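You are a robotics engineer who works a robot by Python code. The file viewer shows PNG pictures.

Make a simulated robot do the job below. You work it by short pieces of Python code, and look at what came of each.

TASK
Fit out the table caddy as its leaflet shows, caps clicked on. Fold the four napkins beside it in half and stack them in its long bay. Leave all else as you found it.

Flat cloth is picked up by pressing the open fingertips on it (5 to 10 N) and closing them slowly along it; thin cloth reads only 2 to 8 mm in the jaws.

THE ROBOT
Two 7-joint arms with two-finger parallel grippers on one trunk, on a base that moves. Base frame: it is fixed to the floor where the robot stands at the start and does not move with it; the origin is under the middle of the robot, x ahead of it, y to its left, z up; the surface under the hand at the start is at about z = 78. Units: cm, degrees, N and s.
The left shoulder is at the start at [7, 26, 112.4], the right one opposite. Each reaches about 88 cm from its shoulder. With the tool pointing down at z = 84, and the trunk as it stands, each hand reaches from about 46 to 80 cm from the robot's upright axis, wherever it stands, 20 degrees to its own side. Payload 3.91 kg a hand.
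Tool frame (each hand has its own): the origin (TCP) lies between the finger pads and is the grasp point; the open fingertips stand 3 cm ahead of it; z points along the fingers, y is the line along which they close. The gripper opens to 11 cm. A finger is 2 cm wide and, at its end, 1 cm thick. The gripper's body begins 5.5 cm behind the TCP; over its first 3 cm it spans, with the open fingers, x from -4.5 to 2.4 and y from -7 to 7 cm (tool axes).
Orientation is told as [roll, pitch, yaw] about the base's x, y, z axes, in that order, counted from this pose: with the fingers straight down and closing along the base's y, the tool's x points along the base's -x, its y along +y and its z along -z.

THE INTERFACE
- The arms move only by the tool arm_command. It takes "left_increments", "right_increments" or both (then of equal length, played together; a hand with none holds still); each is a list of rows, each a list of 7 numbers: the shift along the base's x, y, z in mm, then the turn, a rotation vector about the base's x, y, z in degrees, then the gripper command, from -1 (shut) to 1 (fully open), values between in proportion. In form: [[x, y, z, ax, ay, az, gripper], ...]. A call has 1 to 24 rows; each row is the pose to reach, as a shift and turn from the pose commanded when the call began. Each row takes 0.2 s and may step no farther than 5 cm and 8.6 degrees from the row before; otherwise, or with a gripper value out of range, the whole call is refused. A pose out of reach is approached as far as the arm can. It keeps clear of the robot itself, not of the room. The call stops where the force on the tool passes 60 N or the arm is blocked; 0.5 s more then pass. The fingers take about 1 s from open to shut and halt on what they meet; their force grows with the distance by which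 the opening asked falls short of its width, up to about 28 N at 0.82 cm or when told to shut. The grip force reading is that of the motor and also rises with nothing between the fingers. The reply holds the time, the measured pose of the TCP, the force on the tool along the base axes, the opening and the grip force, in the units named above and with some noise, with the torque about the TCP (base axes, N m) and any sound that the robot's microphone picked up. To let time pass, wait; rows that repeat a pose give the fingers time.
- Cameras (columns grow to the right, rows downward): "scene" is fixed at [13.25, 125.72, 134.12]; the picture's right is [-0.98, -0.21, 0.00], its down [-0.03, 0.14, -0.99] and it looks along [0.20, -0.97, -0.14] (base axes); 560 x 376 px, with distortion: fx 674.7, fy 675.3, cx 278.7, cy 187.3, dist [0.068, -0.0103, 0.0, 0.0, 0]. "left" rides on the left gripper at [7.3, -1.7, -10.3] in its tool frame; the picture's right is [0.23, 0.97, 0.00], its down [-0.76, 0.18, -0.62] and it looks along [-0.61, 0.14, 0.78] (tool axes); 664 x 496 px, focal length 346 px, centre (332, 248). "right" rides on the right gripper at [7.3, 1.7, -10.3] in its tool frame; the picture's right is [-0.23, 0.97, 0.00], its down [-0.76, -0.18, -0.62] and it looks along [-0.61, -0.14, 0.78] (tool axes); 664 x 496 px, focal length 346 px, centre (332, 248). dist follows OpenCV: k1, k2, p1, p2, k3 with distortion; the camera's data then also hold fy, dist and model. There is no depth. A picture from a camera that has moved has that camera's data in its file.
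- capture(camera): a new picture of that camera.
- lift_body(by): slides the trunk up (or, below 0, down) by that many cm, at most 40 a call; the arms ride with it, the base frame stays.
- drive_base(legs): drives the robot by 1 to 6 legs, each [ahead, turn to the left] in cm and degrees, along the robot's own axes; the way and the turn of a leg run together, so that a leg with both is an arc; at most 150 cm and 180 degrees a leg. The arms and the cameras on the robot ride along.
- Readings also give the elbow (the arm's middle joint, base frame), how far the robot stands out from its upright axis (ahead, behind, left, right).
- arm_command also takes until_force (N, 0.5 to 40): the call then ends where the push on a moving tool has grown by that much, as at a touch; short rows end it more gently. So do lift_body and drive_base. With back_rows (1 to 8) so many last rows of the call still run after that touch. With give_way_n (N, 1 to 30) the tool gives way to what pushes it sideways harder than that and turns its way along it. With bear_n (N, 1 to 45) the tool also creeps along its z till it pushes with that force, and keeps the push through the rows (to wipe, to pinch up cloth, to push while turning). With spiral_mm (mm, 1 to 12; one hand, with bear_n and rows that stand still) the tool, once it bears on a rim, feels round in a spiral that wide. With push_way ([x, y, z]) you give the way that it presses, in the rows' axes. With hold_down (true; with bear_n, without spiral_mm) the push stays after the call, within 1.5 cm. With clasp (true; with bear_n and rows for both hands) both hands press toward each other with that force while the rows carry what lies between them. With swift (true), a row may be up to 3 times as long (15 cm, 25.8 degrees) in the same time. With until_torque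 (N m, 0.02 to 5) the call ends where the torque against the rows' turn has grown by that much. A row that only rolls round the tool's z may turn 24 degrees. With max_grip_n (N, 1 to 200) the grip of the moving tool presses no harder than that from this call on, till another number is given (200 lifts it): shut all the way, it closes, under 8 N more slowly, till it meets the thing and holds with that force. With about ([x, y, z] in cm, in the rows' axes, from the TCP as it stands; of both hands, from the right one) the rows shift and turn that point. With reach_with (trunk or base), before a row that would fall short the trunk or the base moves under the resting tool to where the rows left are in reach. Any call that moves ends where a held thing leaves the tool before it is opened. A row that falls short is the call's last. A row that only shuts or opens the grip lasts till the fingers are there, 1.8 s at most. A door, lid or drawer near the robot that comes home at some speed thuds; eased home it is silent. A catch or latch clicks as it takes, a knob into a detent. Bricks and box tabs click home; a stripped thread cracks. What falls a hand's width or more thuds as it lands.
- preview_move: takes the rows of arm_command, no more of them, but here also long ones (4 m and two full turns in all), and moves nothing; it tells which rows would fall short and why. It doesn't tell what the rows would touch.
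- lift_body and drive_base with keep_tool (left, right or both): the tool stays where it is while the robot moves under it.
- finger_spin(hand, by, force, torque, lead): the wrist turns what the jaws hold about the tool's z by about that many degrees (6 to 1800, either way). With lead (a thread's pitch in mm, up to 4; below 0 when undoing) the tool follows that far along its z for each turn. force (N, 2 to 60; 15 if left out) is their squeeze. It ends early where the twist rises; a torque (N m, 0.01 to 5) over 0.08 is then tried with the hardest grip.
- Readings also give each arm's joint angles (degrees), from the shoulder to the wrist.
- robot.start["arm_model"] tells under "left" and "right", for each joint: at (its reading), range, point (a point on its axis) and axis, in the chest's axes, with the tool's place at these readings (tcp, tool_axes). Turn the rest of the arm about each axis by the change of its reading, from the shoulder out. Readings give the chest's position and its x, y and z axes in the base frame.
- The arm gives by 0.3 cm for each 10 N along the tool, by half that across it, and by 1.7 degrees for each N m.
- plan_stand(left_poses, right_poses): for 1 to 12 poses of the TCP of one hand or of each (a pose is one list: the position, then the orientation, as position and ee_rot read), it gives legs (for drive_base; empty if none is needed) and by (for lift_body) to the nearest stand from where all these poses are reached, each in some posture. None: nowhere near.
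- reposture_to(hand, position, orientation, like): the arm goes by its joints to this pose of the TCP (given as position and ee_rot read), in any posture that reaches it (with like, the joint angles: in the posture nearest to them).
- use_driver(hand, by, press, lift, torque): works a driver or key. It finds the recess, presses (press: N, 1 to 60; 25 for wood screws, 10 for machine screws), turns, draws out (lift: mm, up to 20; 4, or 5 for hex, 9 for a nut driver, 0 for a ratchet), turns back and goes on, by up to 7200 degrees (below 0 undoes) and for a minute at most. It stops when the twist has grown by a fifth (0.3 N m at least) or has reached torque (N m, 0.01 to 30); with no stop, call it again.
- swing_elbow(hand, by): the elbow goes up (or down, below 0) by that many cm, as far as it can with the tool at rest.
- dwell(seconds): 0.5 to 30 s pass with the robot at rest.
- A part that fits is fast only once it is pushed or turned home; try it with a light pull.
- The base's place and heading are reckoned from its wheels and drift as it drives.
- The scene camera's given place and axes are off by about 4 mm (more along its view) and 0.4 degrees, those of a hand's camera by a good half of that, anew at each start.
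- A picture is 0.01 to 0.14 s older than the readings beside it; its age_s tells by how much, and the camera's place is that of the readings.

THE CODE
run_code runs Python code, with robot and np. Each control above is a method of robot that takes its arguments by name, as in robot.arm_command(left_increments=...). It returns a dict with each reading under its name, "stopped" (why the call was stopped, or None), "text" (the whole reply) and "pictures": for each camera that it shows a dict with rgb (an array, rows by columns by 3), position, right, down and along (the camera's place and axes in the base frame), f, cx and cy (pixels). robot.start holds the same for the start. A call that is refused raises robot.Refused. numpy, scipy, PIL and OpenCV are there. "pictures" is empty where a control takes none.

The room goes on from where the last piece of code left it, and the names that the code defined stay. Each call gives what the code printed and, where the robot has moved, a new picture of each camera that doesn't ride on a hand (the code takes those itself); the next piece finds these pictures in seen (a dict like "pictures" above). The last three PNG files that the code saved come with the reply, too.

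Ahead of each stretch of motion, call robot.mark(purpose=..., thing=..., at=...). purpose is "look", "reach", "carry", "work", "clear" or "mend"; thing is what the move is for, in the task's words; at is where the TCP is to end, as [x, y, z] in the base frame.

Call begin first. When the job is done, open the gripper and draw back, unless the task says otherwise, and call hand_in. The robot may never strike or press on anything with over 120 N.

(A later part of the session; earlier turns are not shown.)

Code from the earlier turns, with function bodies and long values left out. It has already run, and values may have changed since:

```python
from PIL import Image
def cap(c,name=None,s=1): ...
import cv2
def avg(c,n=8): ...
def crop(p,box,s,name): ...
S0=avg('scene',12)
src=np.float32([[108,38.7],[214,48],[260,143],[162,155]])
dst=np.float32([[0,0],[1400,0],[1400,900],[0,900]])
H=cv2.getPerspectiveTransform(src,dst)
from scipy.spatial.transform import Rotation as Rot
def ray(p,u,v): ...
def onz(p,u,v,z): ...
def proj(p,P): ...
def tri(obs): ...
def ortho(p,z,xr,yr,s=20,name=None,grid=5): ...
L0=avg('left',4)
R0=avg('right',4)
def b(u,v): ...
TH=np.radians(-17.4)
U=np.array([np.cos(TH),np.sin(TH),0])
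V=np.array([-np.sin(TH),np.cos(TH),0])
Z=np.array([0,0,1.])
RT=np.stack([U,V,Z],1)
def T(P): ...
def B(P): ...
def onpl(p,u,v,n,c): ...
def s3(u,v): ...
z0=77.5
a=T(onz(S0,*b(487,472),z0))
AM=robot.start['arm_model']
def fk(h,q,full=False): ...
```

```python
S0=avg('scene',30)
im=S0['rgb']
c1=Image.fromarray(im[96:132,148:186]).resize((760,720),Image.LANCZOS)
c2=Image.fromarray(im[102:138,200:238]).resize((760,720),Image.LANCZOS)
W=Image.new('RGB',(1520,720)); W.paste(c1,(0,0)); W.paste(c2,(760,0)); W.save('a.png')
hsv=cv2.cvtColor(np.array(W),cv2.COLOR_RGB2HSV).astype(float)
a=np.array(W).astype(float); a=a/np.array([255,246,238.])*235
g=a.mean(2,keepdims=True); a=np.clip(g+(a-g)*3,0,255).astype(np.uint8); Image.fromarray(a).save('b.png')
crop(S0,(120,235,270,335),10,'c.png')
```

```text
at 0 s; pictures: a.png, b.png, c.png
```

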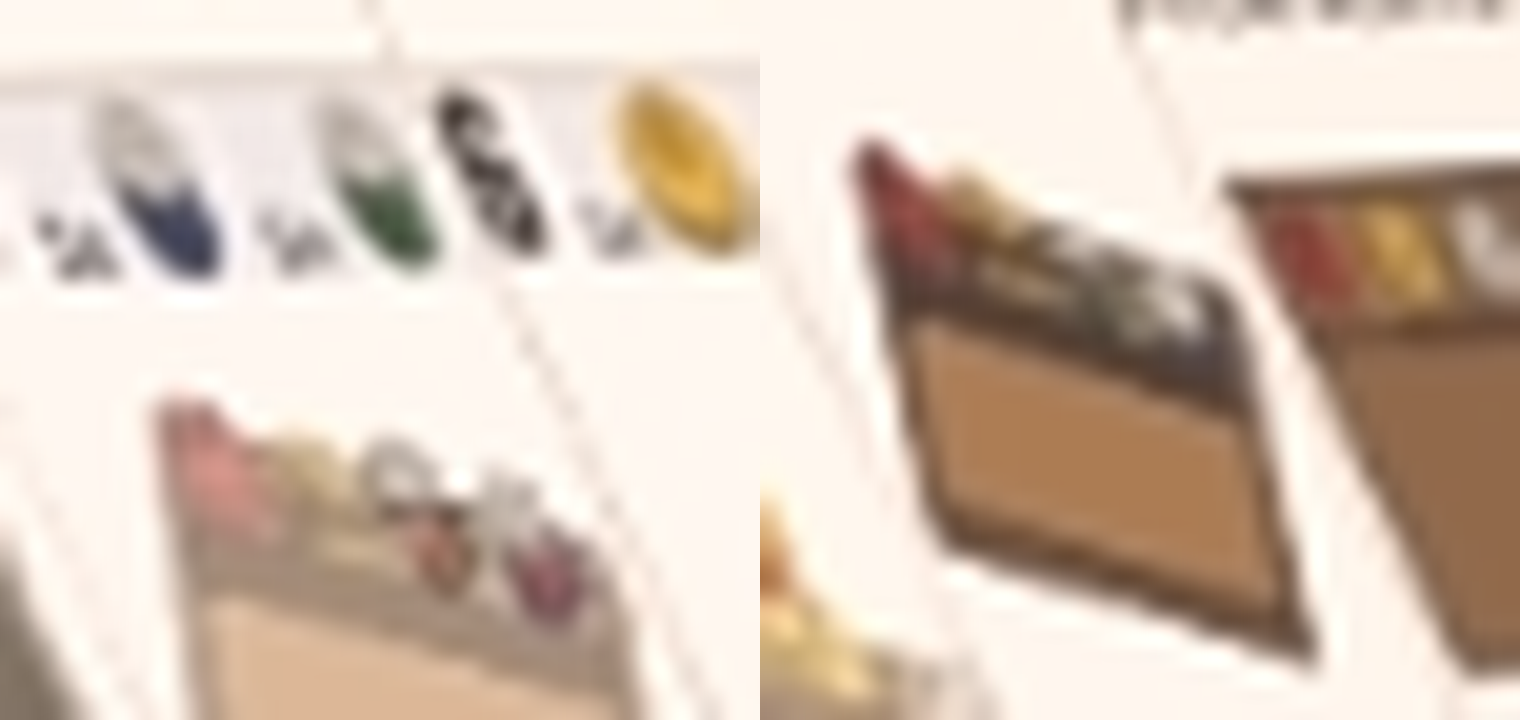

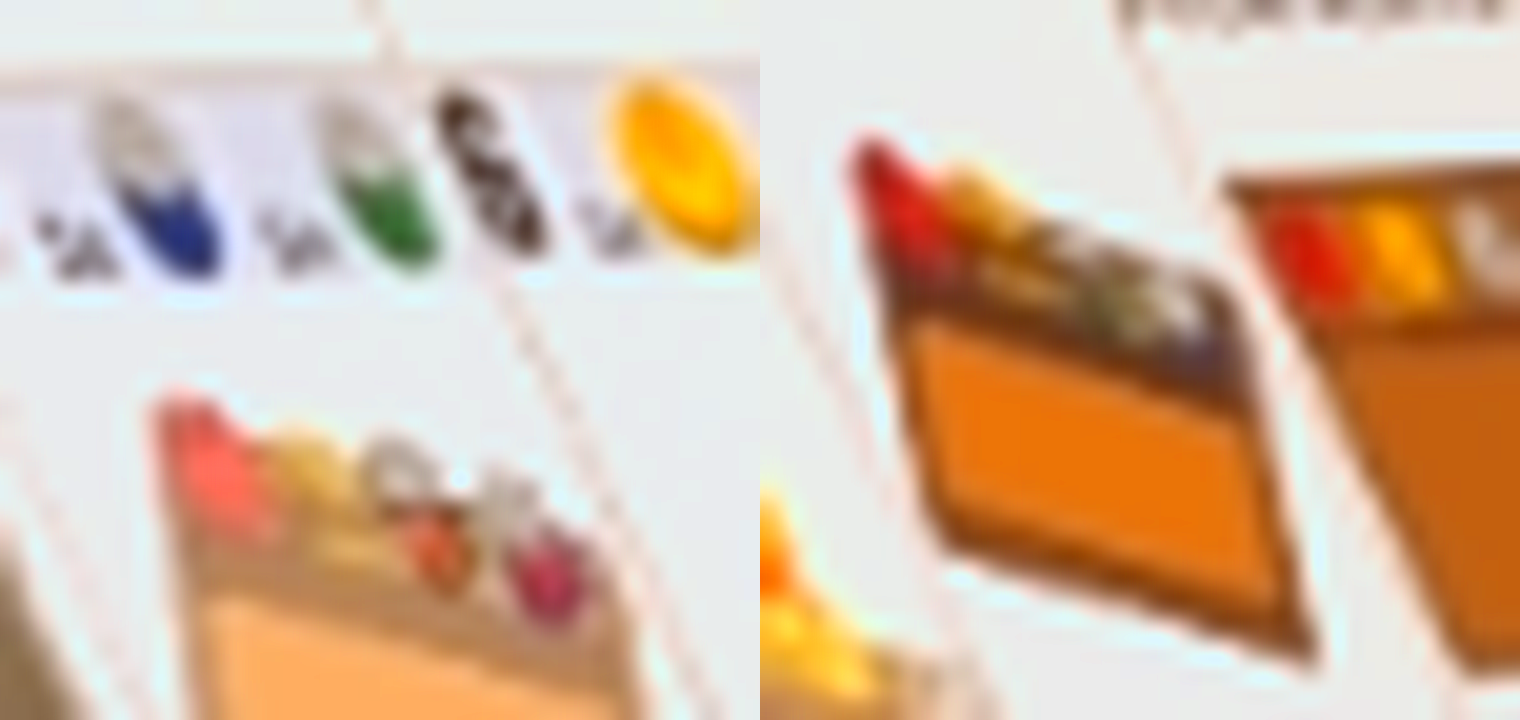

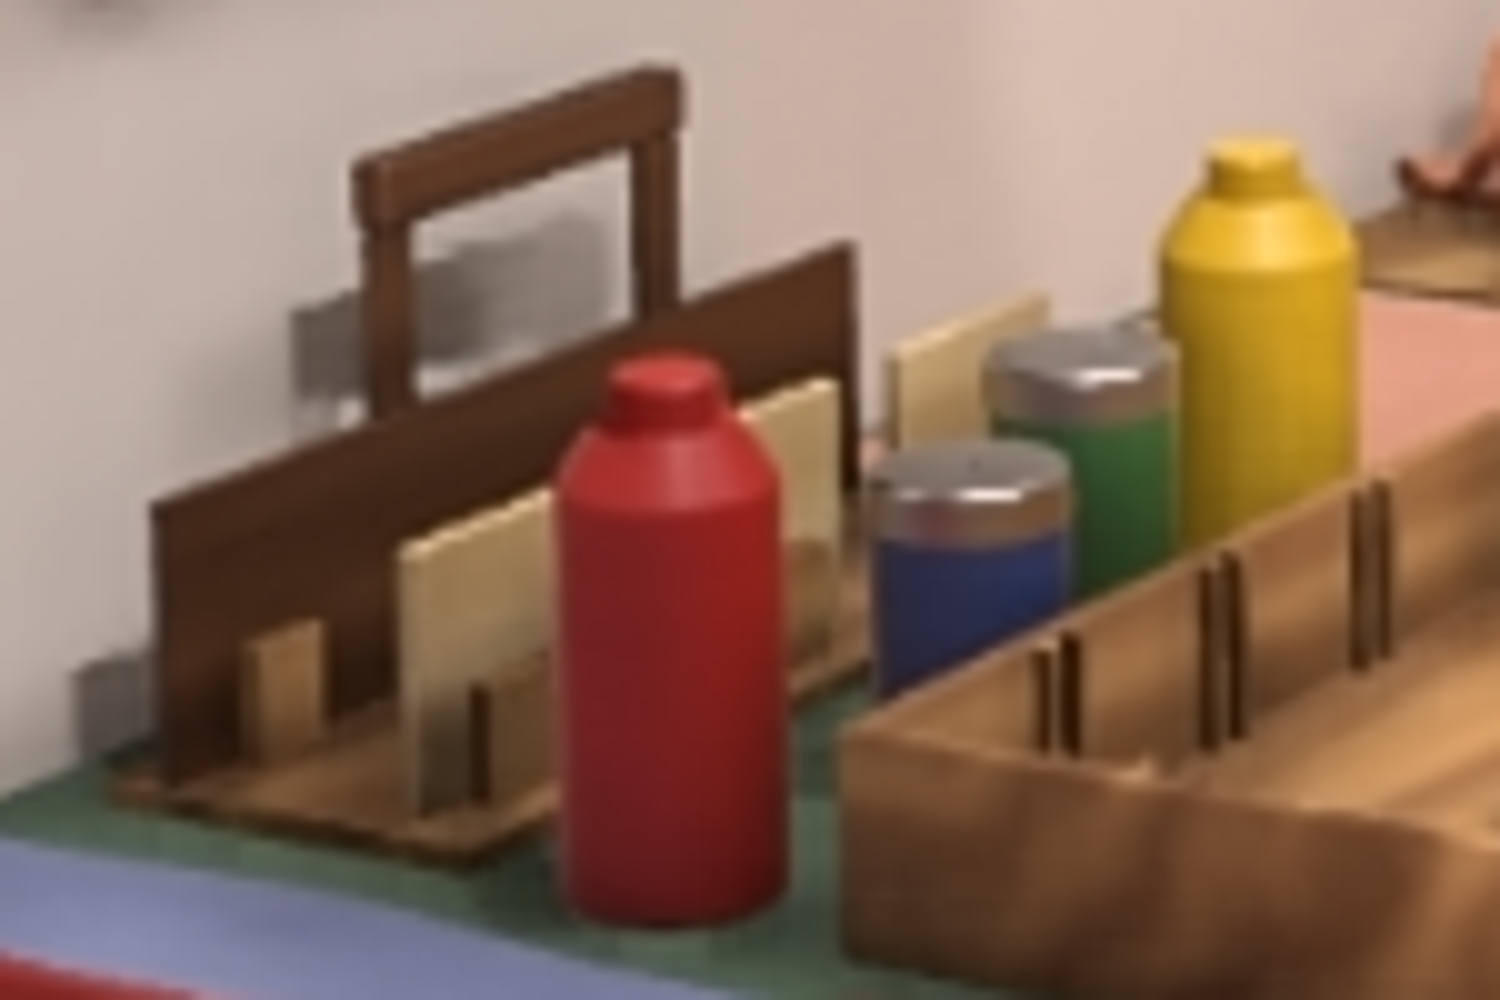

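```python
R0m=np.diag([-1.,1,-1])
def Rx(a): return Rot.from_euler('x',a,degrees=True).as_matrix()
def Ry(a): return Rot.from_euler('y',a,degrees=True).as_matrix()
def Rz(a): return Rot.from_euler('z',a,degrees=True).as_matrix()
def ori(spin=0,pitch=0,head=0,side=0):
    "table-frame tool orientation: spin about own axis, lean forward by pitch (fingers to +u), side (fingers to +v), then heading"
    return Rz(head)@Rx(side)@Ry(-pitch)@Rz(spin)@R0m
def rpy2R(e): return Rot.from_euler('xyz',e,degrees=True).as_matrix()@R0m
def R2rpy(R): return Rot.from_matrix(R@R0m.T).as_euler('xyz',degrees=True)
ST={'last':robot.start}
CMD={}; GR={'left':1.,'right':1.}
def meas(h,r=None):
    r=r or ST['last']; return T(r[h+'_position']), RT.T@rpy2R(r[h+'_ee_rot'])
def sync(h=None):
    for k in ([h] if h else ['left','right']): CMD[k]=meas(k)
sync()
def g_of(cm): return float(np.clip(cm/11*2-1,-1,1))
def show(r=None,hs=('left','right')):
    r=r or ST['last']
    print('t',r['time'],'stopped:',r['stopped'])
    for h in hs:
        P,R=meas(h,r)
        print(' ',h,'uvz',P,'rpy',R2rpy(R),'F',T(r[h+'_wrist_force']),'M',T(r[h+'_wrist_torque']),'open',r[h+'_opening'],'grip',r[h+'_finger_force'],'elbow',T(r[h+'_elbow']),'q',r[h+'_joint angles'])
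    for l in r['text'].split('\n'):
        if not l.startswith(('left_','right_','time','trunk','robot x','stands','chest')): print('  |',l)
def dense(start,wps,blend=3.,n=400):
    "start,wps: (P,R,g). returns function of s in [0,1] & cumulative cost, with rounded corners"
    pts=[start]+list(wps)
    Ps=[];Rs=[];Gs=[]
    for a,b_ in zip(pts[:-1],pts[1:]):
        rv=Rot.from_matrix(b_[1]@a[1].T).as_rotvec()
        L=max(np.linalg.norm(np.array(b_[0])-a[0]),np.degrees(np.linalg.norm(rv))*0.55,1e-3)
        m=max(2,int(L/0.05))
        for s in np.arange(m)/m:
            Ps.append(np.array(a[0])*(1-s)+np.array(b_[0])*s); Rs.append(Rot.from_matrix(Rot.from_rotvec(rv*s).as_matrix()@a[1]).as_quat()); Gs.append(a[2]*(1-s)+b_[2]*s)
    Ps.append(np.array(pts[-1][0],float)); Rs.append(Rot.from_matrix(pts[-1][1]).as_quat()); Gs.append(pts[-1][2])
    Ps=np.array(Ps);Rs=np.array(Rs);Gs=np.array(Gs)
    for i in range(1,len(Rs)):
        if Rs[i]@Rs[i-1]<0: Rs[i]*=-1
    X=np.c_[Ps,Rs,Gs]; k=int(blend/0.05); C=np.vstack([np.zeros(8),np.cumsum(X,0)]); N=len(X); Y=X.copy()
    for i in range(N):
        w=min(k,i,N-1-i); Y[i]=(C[i+w+1]-C[i-w])/(2*w+1)
    Y[:,3:7]/=np.linalg.norm(Y[:,3:7],axis=1)[:,None]
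    return Y
def prof(n,ease=2.5):
    t=np.arange(n)+.5; w=np.minimum(1,np.minimum(t,n-t)/ease+.12); return np.cumsum(w)/w.sum()
def sample(Y,n):
    idx=prof(n)*(len(Y)-1); out=[]
    for x in idx:
        i=min(int(x),len(Y)-2); f=x-i; y=Y[i]*(1-f)+Y[i+1]*f
        out.append((y[:3],Rot.from_quat(y[3:7]).as_matrix(),float(np.clip(y[7],-1,1))))
    return out
def okstep(start,S,step,ang):
    a=start
    for s in S:
        if np.linalg.norm(s[0]-a[0])>step or np.degrees(Rot.from_matrix(s[1]@a[1].T).magnitude())>ang: return False
        a=s
    return True
def plan(left=None,right=None,step=4.,ang=8.3,blend=3.,nmin=1):
    D={}
    for h,w in (('left',left),('right',right)):
        if w is None: continue
        st=(CMD[h][0],CMD[h][1],GR[h]); ww=[];pr=st
        for x in w:
            x=list(x)+[None]*(3-len(x))
            pr=(np.array(x[0],float) if x[0] is not None else pr[0], x[1] if x[1] is not None else pr[1], x[2] if x[2] is not None else pr[2]); ww.append(pr)
        D[h]=(st,dense(st,ww,blend))
    for n in range(nmin,200):
        S={h:sample(D[h][1],n) for h in D}
        if all(okstep(D[h][0],S[h],step,ang) for h in D): return S
def rows(h,S,base=None):
    P0,R0_=base or CMD[h]
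    return [[float(x) for x in np.r_[B(P-P0)*10,B(Rot.from_matrix(R@R0_.T).as_rotvec(degrees=True)),g]] for P,R,g in S]
def run(S,quiet=False,**kw):
    n=len(next(iter(S.values()))); k=-(-n//24); m=-(-n//k)
    for i in range(0,n,m):
        a={h+'_increments':rows(h,S[h][i:i+m]) for h in S}
        r=robot.arm_command(**a,**kw); ST['last']=r
        for h in S:
            P,R,g=S[h][i:i+m][-1]; GR[h]=g
            if r['stopped'] or any(x in kw for x in('bear_n','give_way_n')) or np.linalg.norm(meas(h)[0]-P)>1.6: sync(h)
            else: CMD[h]=(P,R)
        if r['stopped']: break
    if not quiet: show(r,tuple(S))
    return r
def go(left=None,right=None,step=4.,ang=8.3,blend=3.,nmin=1,**kw): return run(plan(left,right,step,ang,blend,nmin),**kw)
def prev(S):
    n=len(next(iter(S.values()))); ix=sorted(set(np.linspace(0,n-1,min(n,24)).round().astype(int)))
    print(n,'rows:',robot.preview_move(**{h+'_increments':rows(h,[S[h][i] for i in ix]) for h in S})['text'])
def mark(p,t,at): robot.mark(purpose=p,thing=t,at=[float(round(x,1)) for x in B(at)])
PIC={}
def shot(c,key,s=2,n=3,name=None):
    p=avg(c,n); 
    if c!='scene': p['pose']=meas(c); p['open']=ST['last'][c+'_opening']
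    p['cam']=c; PIC[key]=p
    if s: crop(p,(0,0,p['rgb'].shape[1],p['rgb'].shape[0]),s,name or key+'.png')
    return p
for k,p in (('L0',L0),('R0',R0)):
    c='left' if k[0]=='L' else 'right'; p['cam']=c; p['pose']=meas(c); p['open']=11; PIC[k]=p
PIC['S0']=S0
show()
S=plan(right=[((47,-22,102),ori(0,5),1),((62,-18,102),ori(0,35)),((87,-24,89),ori(0,45))])
prev(S)
```

```text
t 0.0 stopped: None
  left uvz [ 38.27   5.79 100.3 ] rpy [ 0.1 -0.1 17.4] F [0. 0. 0.] M [0. 0. 0.] open 10.99 grip 0.0 elbow [ 26.65  25.33 138.2 ] q [136.9, -10.8, -114.8, 107.9, -42.8, 33.8, -147.2]
  right uvz [ 50.26 -38.39  94.44] rpy [ 0.1  0.2 17.4] F [0. 0. 0.] M [0. 0. 0.] open 10.99 grip 0.1 elbow [ 32.26 -52.77 127.3 ] q [-17.6, 115.3, 11.4, 120.4, -70.8, 16.8, 129.7]
18 rows: right hand would fall short: row 5, 6, 7, 8, 9, 10, 17, 18 (row 5: joint 7 at its end (1 is at the shoulder); short by 1.9 cm and 2.0 degrees; another posture of the arm reaches the last pose; with reach_with the robot looks for a place from which the rows are in reach)
at 0 s; pictures: scene
```

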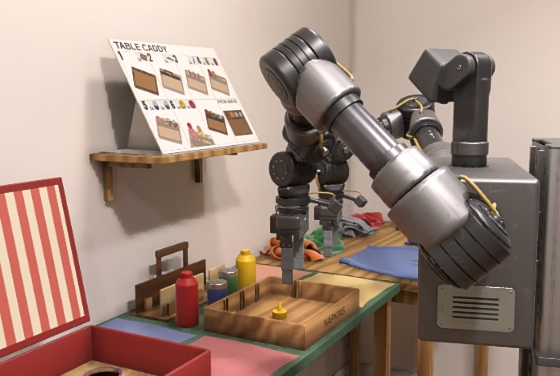

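```python
from scipy.optimize import least_squares
def rod(a,t):
    K=np.array([[0,-a[2],a[1]],[a[2],0,-a[0]],[-a[1],a[0],0]]); return np.eye(3)+np.sin(t)*K+(1-np.cos(t))*K@K
AX={h:np.array(AM[h]['axis'])/np.linalg.norm(AM[h]['axis'],axis=1)[:,None] for h in AM}
PT={h:np.array(AM[h]['point']) for h in AM}
LIM={h:np.array(AM[h]['range']) for h in AM}
def fk(h,q,full=False):
    m=AM[h]; R=np.eye(3); t=np.zeros(3); pts=[];axs=[]
    for i in range(7):
        a=AX[h][i]; p=PT[h][i]
        pts.append(R@p+t); axs.append(R@a)
        Ri=rod(a,np.radians(q[i]-m['at'][i])); t=t+R@(p-Ri@p); R=R@Ri
    P=R@np.array(m['tcp'])+t; Rt=R@np.array(m['tool_axes']).T
    return (P,Rt,np.array(pts),np.array(axs)) if full else (P,Rt)
def chest(stand=None):
    if stand is None:
        r=ST['last']; return T(r['chest position']), RT.T@np.array(r['chest axes']).T
    u,v,hd,z=stand; return np.array([u,v,z]),Rz(hd)
def ik(h,P,R,q0,stand=None,it=60,mg=0):
    c,Rc=chest(stand); Pd=(np.array(P)-c)@Rc; Rd=Rc.T@R; q=np.array(q0,float); lo,hi=LIM[h][:,0]+mg,LIM[h][:,1]-mg
    q=np.clip(q,lo,hi)
    for k in range(it):
        p,r,pts,ax=fk(h,q,True)
        e=np.r_[Pd-p,Rot.from_matrix(Rd@r.T).as_rotvec()*20]
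        if np.linalg.norm(e)<.02: break
        J=np.vstack([np.cross(ax,p-pts).T,ax.T*20]); free=np.ones(7,bool)
        for z in range(3):
            Jf=J*free; dq=np.degrees(Jf.T@np.linalg.solve(Jf@Jf.T+np.eye(6)*1.,e))
            bad=((q<=lo)&(dq<0))|((q>=hi)&(dq>0))
            if not bad.any(): break
            free&=~bad
        dq*=min(1,20/np.abs(dq).max()) if np.abs(dq).max()>0 else 1; q=np.clip(q+dq,lo,hi)
    return q,np.linalg.norm(e),pts@Rc.T+c
rng=np.random.default_rng(0)
def family(h,P,R,stand=None,n=40,mg=3):
    out=[]
    for i in range(n):
        q,e,pts=ik(h,P,R,rng.uniform(*LIM[h].T),stand,mg=mg)
        if e<.05: out.append((q,pts))
    return sorted(out,key=lambda x:x[1][3][2])
def pf(h,P,R,stand=None,k=6):
    f=family(h,P,R,stand); print(h,P,'n',len(f))
    for i in sorted(set(np.linspace(0,len(f)-1,k).astype(int))) if f else []: print('   q',f[i][0].round(0),'elbow',f[i][1][3].round(0),'j5',f[i][1][4].round(0))
pf('right',(47,-22,102),ori(0,5))
pf('right',(62,-18,102),ori(0,35))
pf('right',(87,-24,89),ori(0,45))
pf('right',(87,-18,92),ori(90,0))
pf('right',(80.5,-18,86),ori(90,0))
pf('right',(80.5,-18,86),ori(-90,0))
pf('right',(61,-18,86),ori(0,0))
pf('right',(61,-18,86),ori(180,0))
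```

```text
right (47, -22, 102) n 0
right (62, -18, 102) n 1
   q [ 141.  -20.  140.  126.   35.  -10. -168.] elbow [ 35.  -5. 139.] j5 [ 48. -18. 125.]
right (87, -24, 89) n 21
   q [ 47.  15.  12.  70.  -8. -74.   7.] elbow [ 45. -24.  90.] j5 [ 67. -25.  99.]
   q [ 48.  19.  10.  69. -20. -73.  21.] elbow [ 45. -26.  91.] j5 [ 67. -27.  99.]
   q [ 53.  31. -10.  64. -47. -62.  61.] elbow [ 47. -33.  95.] j5 [ 69. -30. 103.]
   q [ 59.  38. -27.  63. -52. -53.  78.] elbow [ 47. -36.  99.] j5 [ 69. -30. 105.]
   q [  79.   -9.   76.   63.   52.  -36. -106.] elbow [ 49.  -9. 106.] j5 [ 70. -20. 108.]
   q [ 107.    3.  143.   69.   22.   -7. -157.] elbow [ 51. -16. 121.] j5 [ 69. -24. 109.]
right (87, -18, 92) n 0
right (80.5, -18, 86) n 7
   q [  65.   12.    5.   41.    3. -106.  -88.] elbow [ 50. -20.  99.] j5 [ 73. -18. 103.]
   q [  65.   12.    9.   41.   -9. -106.  -78.] elbow [ 50. -20.  99.] j5 [ 73. -20. 103.]
   q [  65.   12.    1.   40.   13. -106.  -97.] elbow [ 50. -20. 100.] j5 [ 73. -17. 103.]
   q [  66.   13.   11.   39.  -20. -106.  -70.] elbow [ 50. -21. 100.] j5 [ 73. -21. 103.]
   q [  66.   13.   12.   38.  -22. -106.  -68.] elbow [ 50. -21. 100.] j5 [ 74. -21. 103.]
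   q [  81.    8.    4.    6.   49.  -86. -130.] elbow [ 52. -17. 110.] j5 [ 75. -13. 105.]
right (80.5, -18, 86) n 12
   q [  65.   12.    7.   41.   -3. -106.   96.] elbow [ 50. -20.  99.] j5 [ 73. -19. 103.]
   q [  65.   12.    5.   41.    1. -106.   93.] elbow [ 50. -20.  99.] j5 [ 73. -18. 103.]
   q [  66.   12.   -2.   38.   23. -106.   75.] elbow [ 50. -19. 100.] j5 [ 73. -16. 103.]
   q [ 77.   8.  -0.  15.  49. -93.  50.] elbow [ 52. -17. 107.] j5 [ 75. -13. 105.]
   q [ 79.  18.   3.  10. -50. -89. 139.] elbow [ 52. -23. 108.] j5 [ 75. -24. 105.]
   q [ 80.  18.   1.   7. -49. -87. 139.] elbow [ 52. -23. 109.] j5 [ 75. -24. 105.]
right (61, -18, 86) n 11
   q [ 100.   45. -107.   98.  -80.    6.  160.] elbow [ 49. -38. 117.] j5 [ 60. -18. 113.]
   q [ 106.  -20.  116.  100.   67.   11. -151.] elbow [ 45.  -2. 121.] j5 [ 60. -19. 113.]
   q [-63. 142.  41. 101. -55.  15. 167.] elbow [ 48. -35. 124.] j5 [ 59. -18. 113.]
   q [-61. 144.  37. 102. -52.  16. 168.] elbow [ 48. -34. 125.] j5 [ 59. -18. 112.]
   q [-61. 144.  37. 102. -52.  16. 168.] elbow [ 48. -34. 125.] j5 [ 59. -18. 112.]
   q [-61. 144.  37. 102. -52.  16. 168.] elbow [ 48. -34. 125.] j5 [ 59. -18. 112.]
right (61, -18, 86) n 18
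   q [  99.   45. -105.   98.  -81.    5.  -21.] elbow [ 49. -38. 116.] j5 [ 60. -18. 113.]
   q [ 108.   43. -121.  100.  -70.   10.  -18.] elbow [ 49. -37. 120.] j5 [ 60. -18. 113.]
   q [ 116.   39. -136.  101.  -58.   14.  -14.] elbow [ 48. -35. 124.] j5 [ 59. -18. 113.]
   q [-61. 144.  37. 102. -52.  16. -12.] elbow [ 48. -34. 125.] j5 [ 59. -18. 112.]
   q [-61. 144.  37. 102. -52.  16. -12.] elbow [ 48. -34. 125.] j5 [ 59. -18. 112.]
   q [120.  -9. 144. 103.  38.  19.  19.] elbow [ 46.  -8. 129.] j5 [ 59. -19. 112.]
at 0 s; pictures: none, as the robot has not moved
```

```python
for uv in [(748,102),(733,125),(800,140),(1160,388)]: print(uv,T(onz(L0,uv[0]/2,uv[1]/2,0)))
crop(L0,(200,0,664,280),3,'a.png')
crop(S0,(290,270,560,376),6,'b.png')
for n,(u,v) in dict(legR1=(1122,1000),legR2=(1165,1000),legB=(1050,1050),legB2=(1082,1050),w1=(1258,1080),w2=(1300,1080)).items():
    print(n,[T(onpl(S0,*s3(u,v),V,c)) for c in(-57,-68)])
for n,(u,v) in dict(trunkFB=(1256,1020),trunkBB=(1612,1040),trunkBT=(1618,545),col=(1600,420)).items():
    print(n,[onpl(S0,*s3(u,v),np.array([0,1.,0]),c) for c in(10,18)])
print(ST['last']['text'])
```

```text
(748, 102) [41.07 21.26  0.  ]
(733, 125) [44.54 21.07  0.  ]
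(800, 140) [41.24 30.54  0.  ]
(1160, 388) [ 40.83 112.23   0.  ]
legR1 [array([ 44.36, -57.  ,  63.1 ]), array([ 48.57, -68.  ,  58.79])]
legR2 [array([ 39.94, -57.  ,  63.92]), array([ 43.89, -68.  ,  59.65])]
legB [array([ 51.92, -57.  ,  56.5 ]), array([ 56.6 , -68.  ,  51.78])]
legB2 [array([ 48.48, -57.  ,  57.18]), array([ 52.95, -68.  ,  52.5 ])]
w1 [array([ 30.55, -57.  ,  57.79]), array([ 33.93, -68.  ,  53.15])]
w2 [array([ 26.54, -57.  ,  58.63]), array([ 29.67, -68.  ,  54.04])]
trunkFB [array([12.75, 10.  , 91.05]), array([12.78, 18.  , 94.02])]
trunkBB [array([-6.51, 10.  , 91.57]), array([-5.14, 18.  , 94.51])]
trunkBT [array([ -5.52,  10.  , 119.33]), array([ -4.22,  18.  , 120.35])]
col [array([ -4.26,  10.  , 126.06]), array([ -3.05,  18.  , 126.61])]
time: 0.0
left_position: [38.25, -5.92, 100.3]
left_ee_rot: [0.1, -0.1, 0.0]
left_wrist_force: [0.0, 0.0, 0.0]
left_wrist_torque: [0.0, 0.0, 0.0]
left_opening: 10.99
left_finger_force: 0.0
left_joint angles: [136.9, -10.8, -114.8, 107.9, -42.8, 33.8, -147.2]
left_elbow: [33.0, 16.2, 138.2]
right_position: [36.48, -51.66, 94.44]
right_ee_rot: [0.1, 0.2, 0.0]
right_wrist_force: [0.0, 0.0, 0.0]
right_wrist_torque: [0.0, 0.0, 0.0]
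right_opening: 10.99
right_finger_force: 0.1
right_joint angles: [-17.6, 115.3, 11.4, 120.4, -70.8, 16.8, 129.7]
right_elbow: [15.0, -60.0, 127.3]
trunk travel left (down, up): [-63.4, 30.6]
robot x, y, heading: [0.34, 0.13, -0.1]
stands out: [44.0, 28.0, 33.0, 68.0]
chest position: [0.01, -0.03, 112.34]
chest axes: [[1.0, 0.0, -0.0001], [0.0, 1.0, 0.0003], [0.0001, -0.0003, 1.0]]
at 0 s; pictures: a.png, b.png
```

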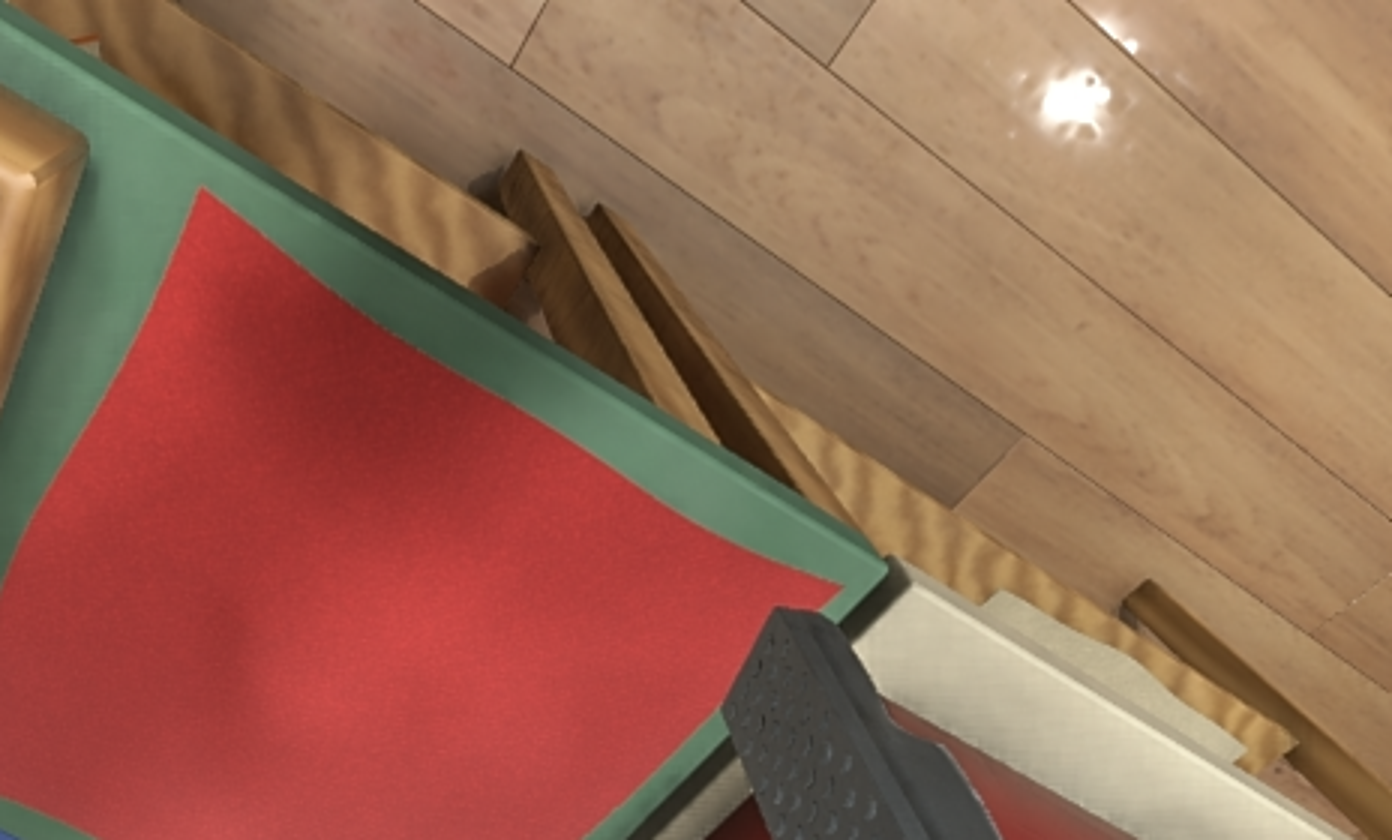

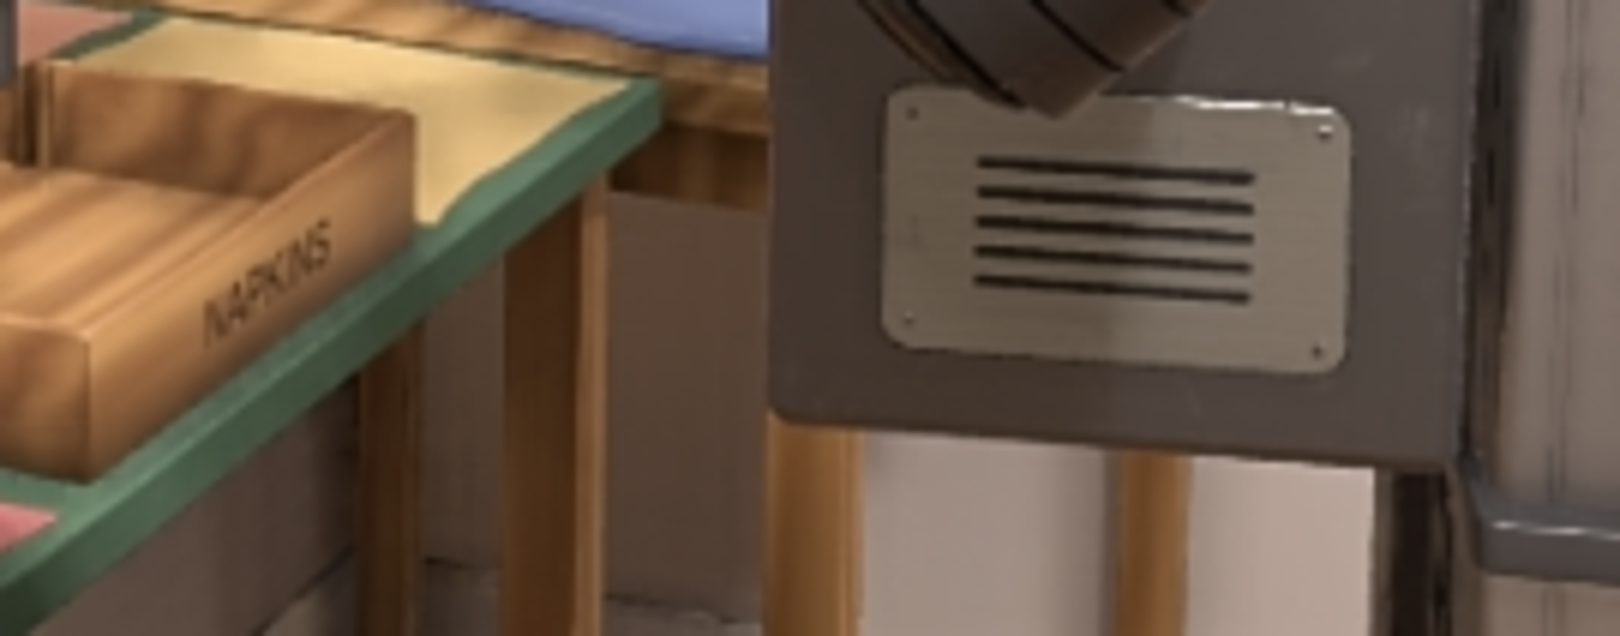

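```python
def pose6(P,R): return [float(x) for x in np.r_[B(P),R2rpy(RT@R)]]
def ps(left=None,right=None):
    a={}
    if left: a['left_poses']=[pose6(*x) for x in left]
    if right: a['right_poses']=[pose6(*x) for x in right]
    r=robot.plan_stand(**a); return r
def endpose(legs,start=None):
    x,y,h=start or ST['last']['robot x, y, heading']; h=np.radians(h)
    for a,t in legs:
        t=np.radians(t)
        if abs(t)<1e-6: x+=a*np.cos(h); y+=a*np.sin(h)
        else: x+=a/t*(np.sin(h+t)-np.sin(h)); y-=a/t*(np.cos(h+t)-np.cos(h))
        h+=t
    p=T([x,y,0]); return np.array([p[0],p[1],np.degrees(h-TH)])
r=ps(right=[((80.8,-8,86),ori(90)),((80.8,-29,86),ori(90)),((61,-9,86),ori(0)),((61,-25,86),ori(0))]); print(r)
for u in (84,88,92,96,100,106,112):
    r=ps(right=[((u,-18,86),ori(90))]); print(u,{k:v for k,v in r.items() if k not in('pictures',)}, endpose(r['legs']) if r.get('legs') is not None else None)
print(T(onpl(L0,378,82,U,41.5)),T(onpl(L0,378,82,V,21)))
```

```text
{'stopped': None, 'text': 'legs: [[15.0, 0.0]]\nby: -10.0', 'legs': [[15.0, 0.0]], 'by': -10.0, 'pictures': {}}
84 {'stopped': None, 'text': 'legs: [[0.0, -26.6], [16.77, 0.0], [0.0, 26.6]]\nby: 0.0', 'legs': [[0.0, -26.6], [16.77, 0.0], [0.0, 26.6]], 'by': 0.0} [16.84 -2.48 17.3 ]
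88 {'stopped': None, 'text': 'legs: [[15.0, 0.0], [0.0, 15.0]]\nby: 0.0', 'legs': [[15.0, 0.0], [0.0, 15.0]], 'by': 0.0} [14.61  4.69 32.3 ]
92 {'stopped': None, 'text': 'legs: [[0.0, -33.7], [27.04, 0.0], [0.0, 33.7]]\nby: 0.0', 'legs': [[0.0, -33.7], [27.04, 0.0], [0.0, 33.7]], 'by': 0.0} [26.23 -7.41 17.3 ]
96 {'stopped': None, 'text': 'legs: [[0.0, -36.9], [37.5, 0.0], [0.0, 36.9]]\nby: 0.0', 'legs': [[0.0, -36.9], [37.5, 0.0], [0.0, 36.9]], 'by': 0.0} [ 35.61 -12.35  17.3 ]
100 {'stopped': None, 'text': 'legs: [[0.0, -36.9], [37.5, 0.0], [0.0, 36.9]]\nby: 0.0', 'legs': [[0.0, -36.9], [37.5, 0.0], [0.0, 36.9]], 'by': 0.0} [ 35.61 -12.35  17.3 ]
106 {'stopped': None, 'text': 'legs: [[0.0, -36.9], [37.5, 0.0], [0.0, 51.9]]\nby: 0.0', 'legs': [[0.0, -36.9], [37.5, 0.0], [0.0, 51.9]], 'by': 0.0} [ 35.61 -12.35  32.3 ]
112 {'stopped': None, 'text': 'legs: [[0.0, -36.9], [37.5, 0.0], [0.0, 51.9]]\nby: 0.0', 'legs': [[0.0, -36.9], [37.5, 0.0], [0.0, 51.9]], 'by': 0.0} [ 35.61 -12.35  32.3 ]
[41.5  17.72 40.6 ] [43.51 21.   26.1 ]
at 0 s; pictures: scene
```

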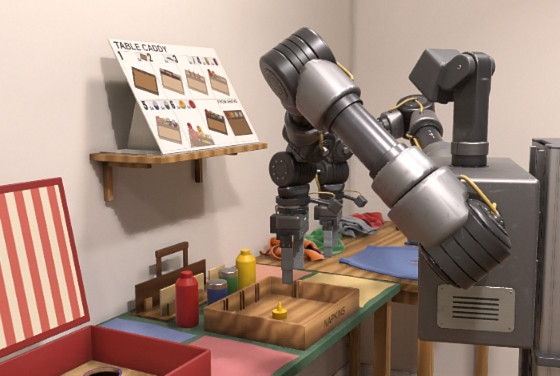

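```python
import time
def pf(h,P,R,stand=None,k=8,n=80):
    f=family(h,P,R,stand,n=n); print(h,P,'n',len(f))
    for i in sorted(set(np.linspace(0,len(f)-1,k).astype(int))) if f else []: print('   q',f[i][0].round(0),'elbow',f[i][1][3].round(0),'j5',f[i][1][4].round(0))
t=time.time()
A=(10,1.5,0,128)
pf('left',(52.5,22,80.5),ori(-90),A,6)
pf('left',(78.5,22,80.5),ori(-90),A,6)
pf('left',(44,-7.5,82),ori(-90),A,6)
pf('right',(52.5,2.5,80.5),ori(90),A,6)
pf('right',(78.5,2.5,80.5),ori(90),A,6)
pf('right',(44,-27.5,82),ori(90),A,6)
pf('right',(61,-18,86),ori(0),A,6)
print(time.time()-t)
```

```text
left (52.5, 22, 80.5) n 21
   q [ 60.  31. -88. 102. -81. -28.  69.] elbow [ 47.  44. 111.] j5 [ 56.  23. 106.]
   q [ 62.  31. -92. 102. -79. -27.  69.] elbow [ 47.  44. 112.] j5 [ 56.  23. 106.]
   q [ 66.  30. -99. 103. -73. -25.  71.] elbow [ 48.  44. 114.] j5 [ 56.  23. 107.]
   q [  84.   23. -131.  106.  -49.  -16.   79.] elbow [ 52.  40. 122.] j5 [ 55.  22. 107.]
   q [  88.   18. -140.  106.  -41.  -14.   82.] elbow [ 53.  38. 125.] j5 [ 54.  22. 107.]
   q [  90.   16. -144.  107.  -37.  -13.   84.] elbow [ 54.  36. 126.] j5 [ 54.  22. 107.]
left (78.5, 22, 80.5) n 16
   q [ 51.  -5.  -3.  30.   5. -82. -90.] elbow [ 48.  24. 107.] j5 [ 71.  22. 101.]
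   q [ 53.  -2.  -5.  28. -17. -80. -69.] elbow [ 49.  26. 108.] j5 [ 71.  25. 101.]
   q [ 58.  -0. -10.  18. -30. -74. -56.] elbow [ 51.  27. 110.] j5 [ 72.  26. 102.]
   q [  61.   -9.    8.   11.   33.  -69. -117.] elbow [ 51.  22. 112.] j5 [ 72.  19. 102.]
   q [  62.   -9.    9.    9.   32.  -67. -117.] elbow [ 51.  22. 113.] j5 [ 72.  19. 102.]
   q [  63.   -9.   10.    6.   32.  -65. -116.] elbow [ 52.  22. 114.] j5 [ 72.  19. 103.]
left (44, -7.5, 82) n 27
   q [  11.  -14.  -51.   94.    1. -111.  -38.] elbow [26. 16. 93.] j5 [40. -2. 98.]
   q [  17.  -11.  -64.   93.   28. -112.  -53.] elbow [29. 18. 93.] j5 [38. -3. 98.]
   q [  66.  -15. -103.   84.  -81.  -22.  100.] elbow [ 49.  15. 113.] j5 [ 47.  -8. 108.]
   q [  69.  -16. -108.   85.  -76.  -19.  102.] elbow [ 50.  14. 114.] j5 [ 46.  -8. 108.]
   q [  75.  -18. -116.   87.  -68.  -13.  106.] elbow [ 51.  13. 118.] j5 [ 46.  -8. 109.]
   q [  79.  -20. -121.   88.  -63.  -10.  109.] elbow [ 51.  12. 120.] j5 [ 45.  -8. 109.]
right (52.5, 2.5, 80.5) n 26
   q [  13.  -13.  -30.   91.  -14. -108.  -45.] elbow [ 28. -15.  93.] j5 [47. -3. 97.]
   q [  24.   -5.  -59.   86.   55. -112.  -85.] elbow [ 34. -18.  94.] j5 [45.  2. 97.]
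   q [ 65.  -2. -97.  81. -79. -24.  81.] elbow [ 51. -20. 112.] j5 [ 56.   2. 107.]
   q [  71.   -3. -108.   83.  -71.  -16.   86.] elbow [ 52. -19. 115.] j5 [ 55.   2. 107.]
   q [  90.  -17. -143.   89.  -37.    1.  106.] elbow [ 53. -12. 126.] j5 [ 52.   2. 107.]
   q [  91.  -17. -144.   89.  -36.    2.  106.] elbow [ 53. -12. 126.] j5 [ 52.   2. 107.]
right (78.5, 2.5, 80.5) n 0
right (44, -27.5, 82) n 15
   q [ 55.  48. -88. 122. -81. -32.  71.] elbow [ 40. -50. 112.] j5 [ 48. -29. 108.]
   q [ 56.  48. -89. 122. -80. -32.  71.] elbow [ 40. -50. 112.] j5 [ 48. -29. 108.]
   q [ 57.  48. -91. 122. -79. -32.  71.] elbow [ 40. -50. 113.] j5 [ 48. -29. 108.]
   q [  75.   44. -118.  123.  -61.  -30.   74.] elbow [ 45. -49. 119.] j5 [ 48. -29. 108.]
   q [  86.   38. -137.  123.  -47.  -28.   76.] elbow [ 48. -46. 123.] j5 [ 48. -28. 108.]
   q [  89.   34. -144.  123.  -41.  -27.   77.] elbow [ 49. -44. 125.] j5 [ 47. -28. 108.]
right (61, -18, 86) n 16
   q [ 72.  26. -90.  90. -81. -16. 152.] elbow [ 50. -38. 117.] j5 [ 63. -19. 112.]
   q [ 73.  26. -93.  90. -79. -15. 153.] elbow [ 51. -38. 117.] j5 [ 63. -19. 112.]
   q [ 75.  26. -96.  90. -77. -14. 154.] elbow [ 51. -38. 118.] j5 [ 63. -19. 113.]
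   q [  78.   25. -103.   91.  -72.  -11.  155.] elbow [ 52. -38. 120.] j5 [ 62. -19. 113.]
   q [  88.   22. -121.   94.  -59.   -4.  161.] elbow [ 53. -36. 125.] j5 [ 62. -18. 113.]
   q [  94.   18. -133.   95.  -48.    0.  166.] elbow [ 54. -34. 128.] j5 [ 61. -18. 113.]
6.885749578475952
at 0 s; pictures: none, as the robot has not moved
```

```python
def f2(h,P,R,stand,mg=2):
    best=None
    for q0 in ([30,5,0,70,0,-100,0],[30,5,-30,70,20,-100,-60],[30,5,-30,70,20,-100,60],[50,5,0,35,0,-90,-90],[50,5,0,35,0,-90,90],[10,0,-50,95,30,-110,0]):
        q,e,pts=ik(h,P,R,q0,stand,mg=mg)
        if e<.05 and q[5]<-45 and (best is None or pts[3][2]>best[1][3][2]): best=(q,pts)
    return best
KP=[((80.8,v,z),ori(90)) for v in(-8,-29) for z in(86,)]+[((62,v,z),ori(0)) for v in(-9.4,-17,-25) for z in(86,94)]
for ub,vb,hd in [(0,0,17.4),(5,1.5,17.4),(8,2.4,17.4),(10,1.5,0),(8,2,8),(12,1.5,0)]:
    for z in (118,123,128,133,138):
        o=[f2('right',P,R,(ub,vb,hd,z)) for P,R in KP]
        print((ub,vb,hd,z),' '.join('   --    ' if x is None else 'e%3.0f/%3.0f '%(x[1][3][0],x[1][3][2]) for x in o))
```

```text
(0, 0, 17.4, 118)    --     e 51/111     --        --        --        --        --        --    
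(0, 0, 17.4, 123)    --     e 51/113     --        --        --        --        --        --    
(0, 0, 17.4, 128)    --        --        --        --        --        --        --        --    
(0, 0, 17.4, 133)    --        --     e 35/101     --     e 34/101     --     e 33/100     --    
(0, 0, 17.4, 138)    --        --     e 34/106  e 36/107  e 33/105  e 34/105  e 33/105  e 33/105 
(5, 1.5, 17.4, 118) e 55/106  e 54/105     --        --        --        --        --        --    
(5, 1.5, 17.4, 123) e 55/111  e 54/109     --        --        --        --        --        --    
(5, 1.5, 17.4, 128) e 55/116  e 54/115     --        --        --        --        --        --    
(5, 1.5, 17.4, 133) e 54/118  e 54/119  e 37/ 99     --     e 35/ 98     --     e 34/ 98     --    
(5, 1.5, 17.4, 138)    --        --     e 35/104     --     e 34/103     --     e 33/103     --    
(8, 2.4, 17.4, 118)    --        --        --        --        --        --        --        --    
(8, 2.4, 17.4, 123) e 56/106  e 55/105     --        --        --        --        --        --    
(8, 2.4, 17.4, 128) e 56/111  e 54/110     --        --        --        --        --        --    
(8, 2.4, 17.4, 133) e 56/116  e 55/116  e 36/ 98     --     e 34/ 97     --     e 33/ 97     --    
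(8, 2.4, 17.4, 138) e 56/121  e 56/121  e 36/103     --     e 34/102     --     e 34/102     --    
(10, 1.5, 0, 118) e 52/106  e 51/102     --        --        --        --        --        --    
(10, 1.5, 0, 123) e 53/112  e 51/107     --        --        --        --        --        --    
(10, 1.5, 0, 128)    --     e 52/114     --        --        --        --        --        --    
(10, 1.5, 0, 133)    --        --     e 36/100     --     e 35/100     --     e 34/ 99     --    
(10, 1.5, 0, 138)    --        --     e 35/105  e 35/105  e 34/104     --     e 33/104     --    
(8, 2, 8, 118) e 55/108  e 54/107     --        --        --        --        --        --    
(8, 2, 8, 123) e 55/113  e 54/111     --        --        --        --        --        --    
(8, 2, 8, 128) e 54/116  e 54/116     --        --        --        --        --        --    
(8, 2, 8, 133)    --     e 53/118  e 37/100     --     e 35/ 99     --     e 34/ 99     --    
(8, 2, 8, 138)    --        --     e 35/104     --     e 34/103     --     e 33/103     --    
(12, 1.5, 0, 118) e 52/102  e 52/ 99     --        --        --        --        --        --    
(12, 1.5, 0, 123) e 53/107  e 51/104     --        --        --        --        --        --    
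(12, 1.5, 0, 128) e 53/113  e 52/109     --        --        --        --        --        --    
(12, 1.5, 0, 133)    --     e 53/117  e 37/100     --     e 36/ 99     --     e 34/ 99     --    
(12, 1.5, 0, 138)    --        --     e 35/104     --     e 34/103     --     e 33/103     --
at 0 s; pictures: none, as the robot has not moved
```

```python
mark('reach','handle divider of the table caddy',meas('right')[0]+[0,0,22])
r=robot.lift_body(by=22); ST['last']=r; sync(); show()
shot('left','L1',s=0); shot('right','R1',s=2)
S=plan(left=[((35,13,121),ori(90,0,0,-10),1)]); prev(S)
print(r['chest position'],r['stands out'])
```

```text
t 3.3 stopped: None
  left uvz [ 38.31   5.78 122.24] rpy [ 0.1 -0.1 17.4] F [-0.1  -0.03 -0.4 ] M [ 0.   -0.01  0.  ] open 10.99 grip 0.1 elbow [ 26.65  25.33 160.2 ] q [136.9, -10.8, -114.9, 107.9, -42.7, 33.8, -147.2]
  right uvz [ 50.29 -38.39 116.38] rpy [ 0.1  0.2 17.4] F [-0.03  0.1  -0.1 ] M [-0.01 -0.01  0.01] open 10.99 grip 0.1 elbow [ 32.26 -52.77 149.3 ] q [-17.7, 115.3, 11.4, 120.4, -70.8, 16.8, 129.7]
11 rows: every row is in reach
[0.04, -0.06, 134.31] [44.0, 28.0, 33.0, 68.0]
at 3 s; pictures: scene, R1.png
```

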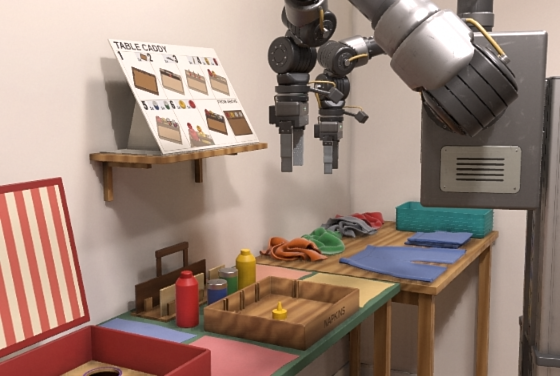

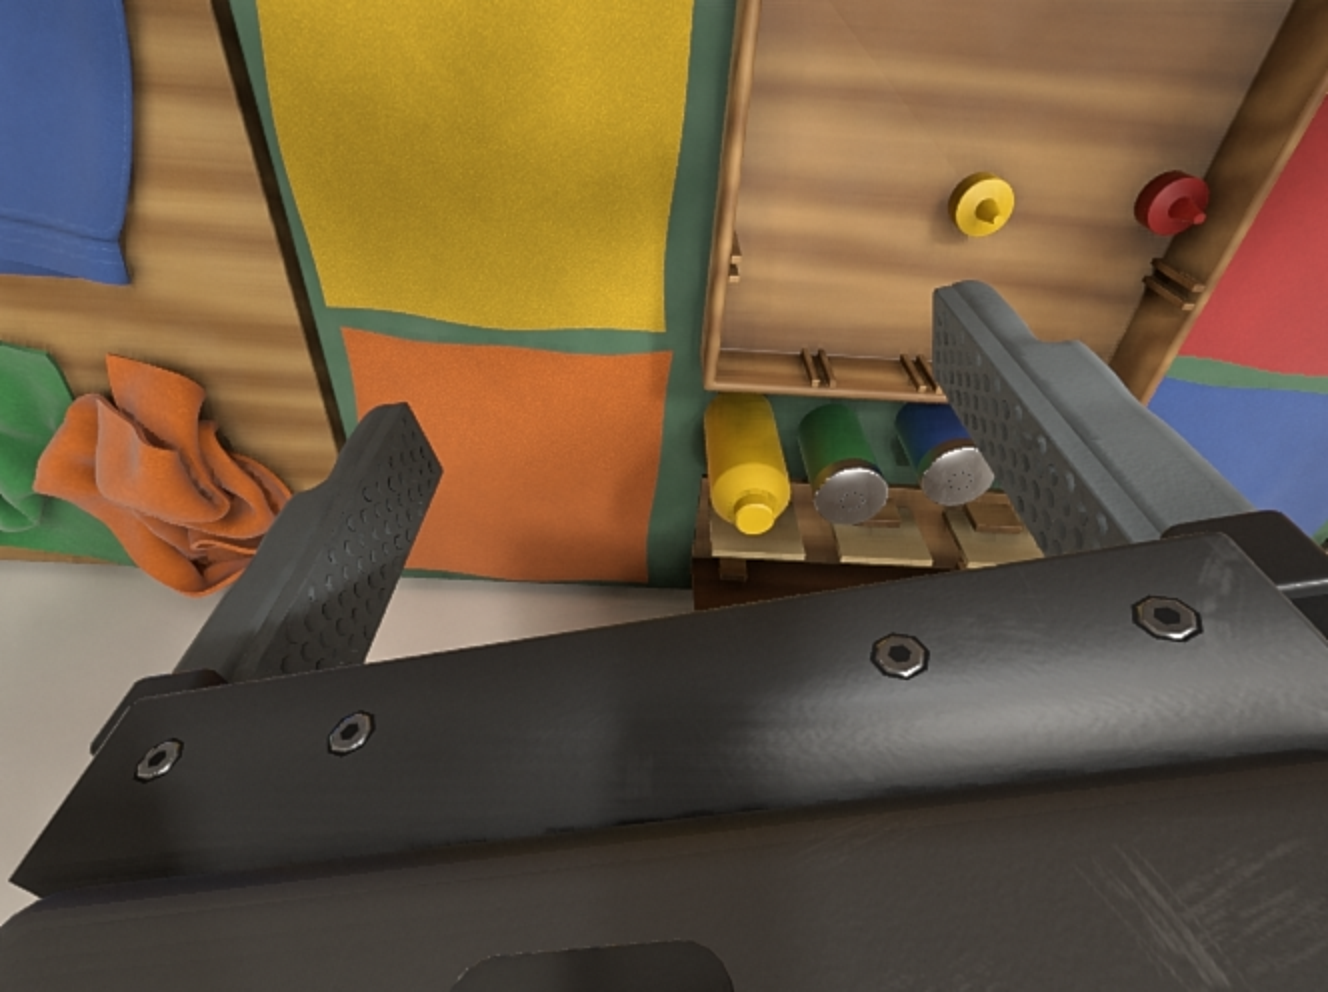

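```python
crop(PIC['L1'],(0,0,664,496),2,'L1.png')
mark('look','room between the base and the table',(35,13,121))
run(S)
shot('left','L2');
```

```text
t 6.0 stopped: None
  left uvz [ 34.98  13.   121.06] rpy [-0.  10.  89.7] F [ 0.25 -0.13 -0.7 ] M [-0.01  0.02 -0.01] open 10.99 grip 0.1 elbow [ 27.01  38.54 157.1 ] q [128.6, 8.4, -110.6, 123.9, -46.0, 22.3, -77.8]
  | left joints allow a turn about the tool's z of: [90.0, -250.0]
at 6 s; pictures: scene, L1.png, L2.png
```

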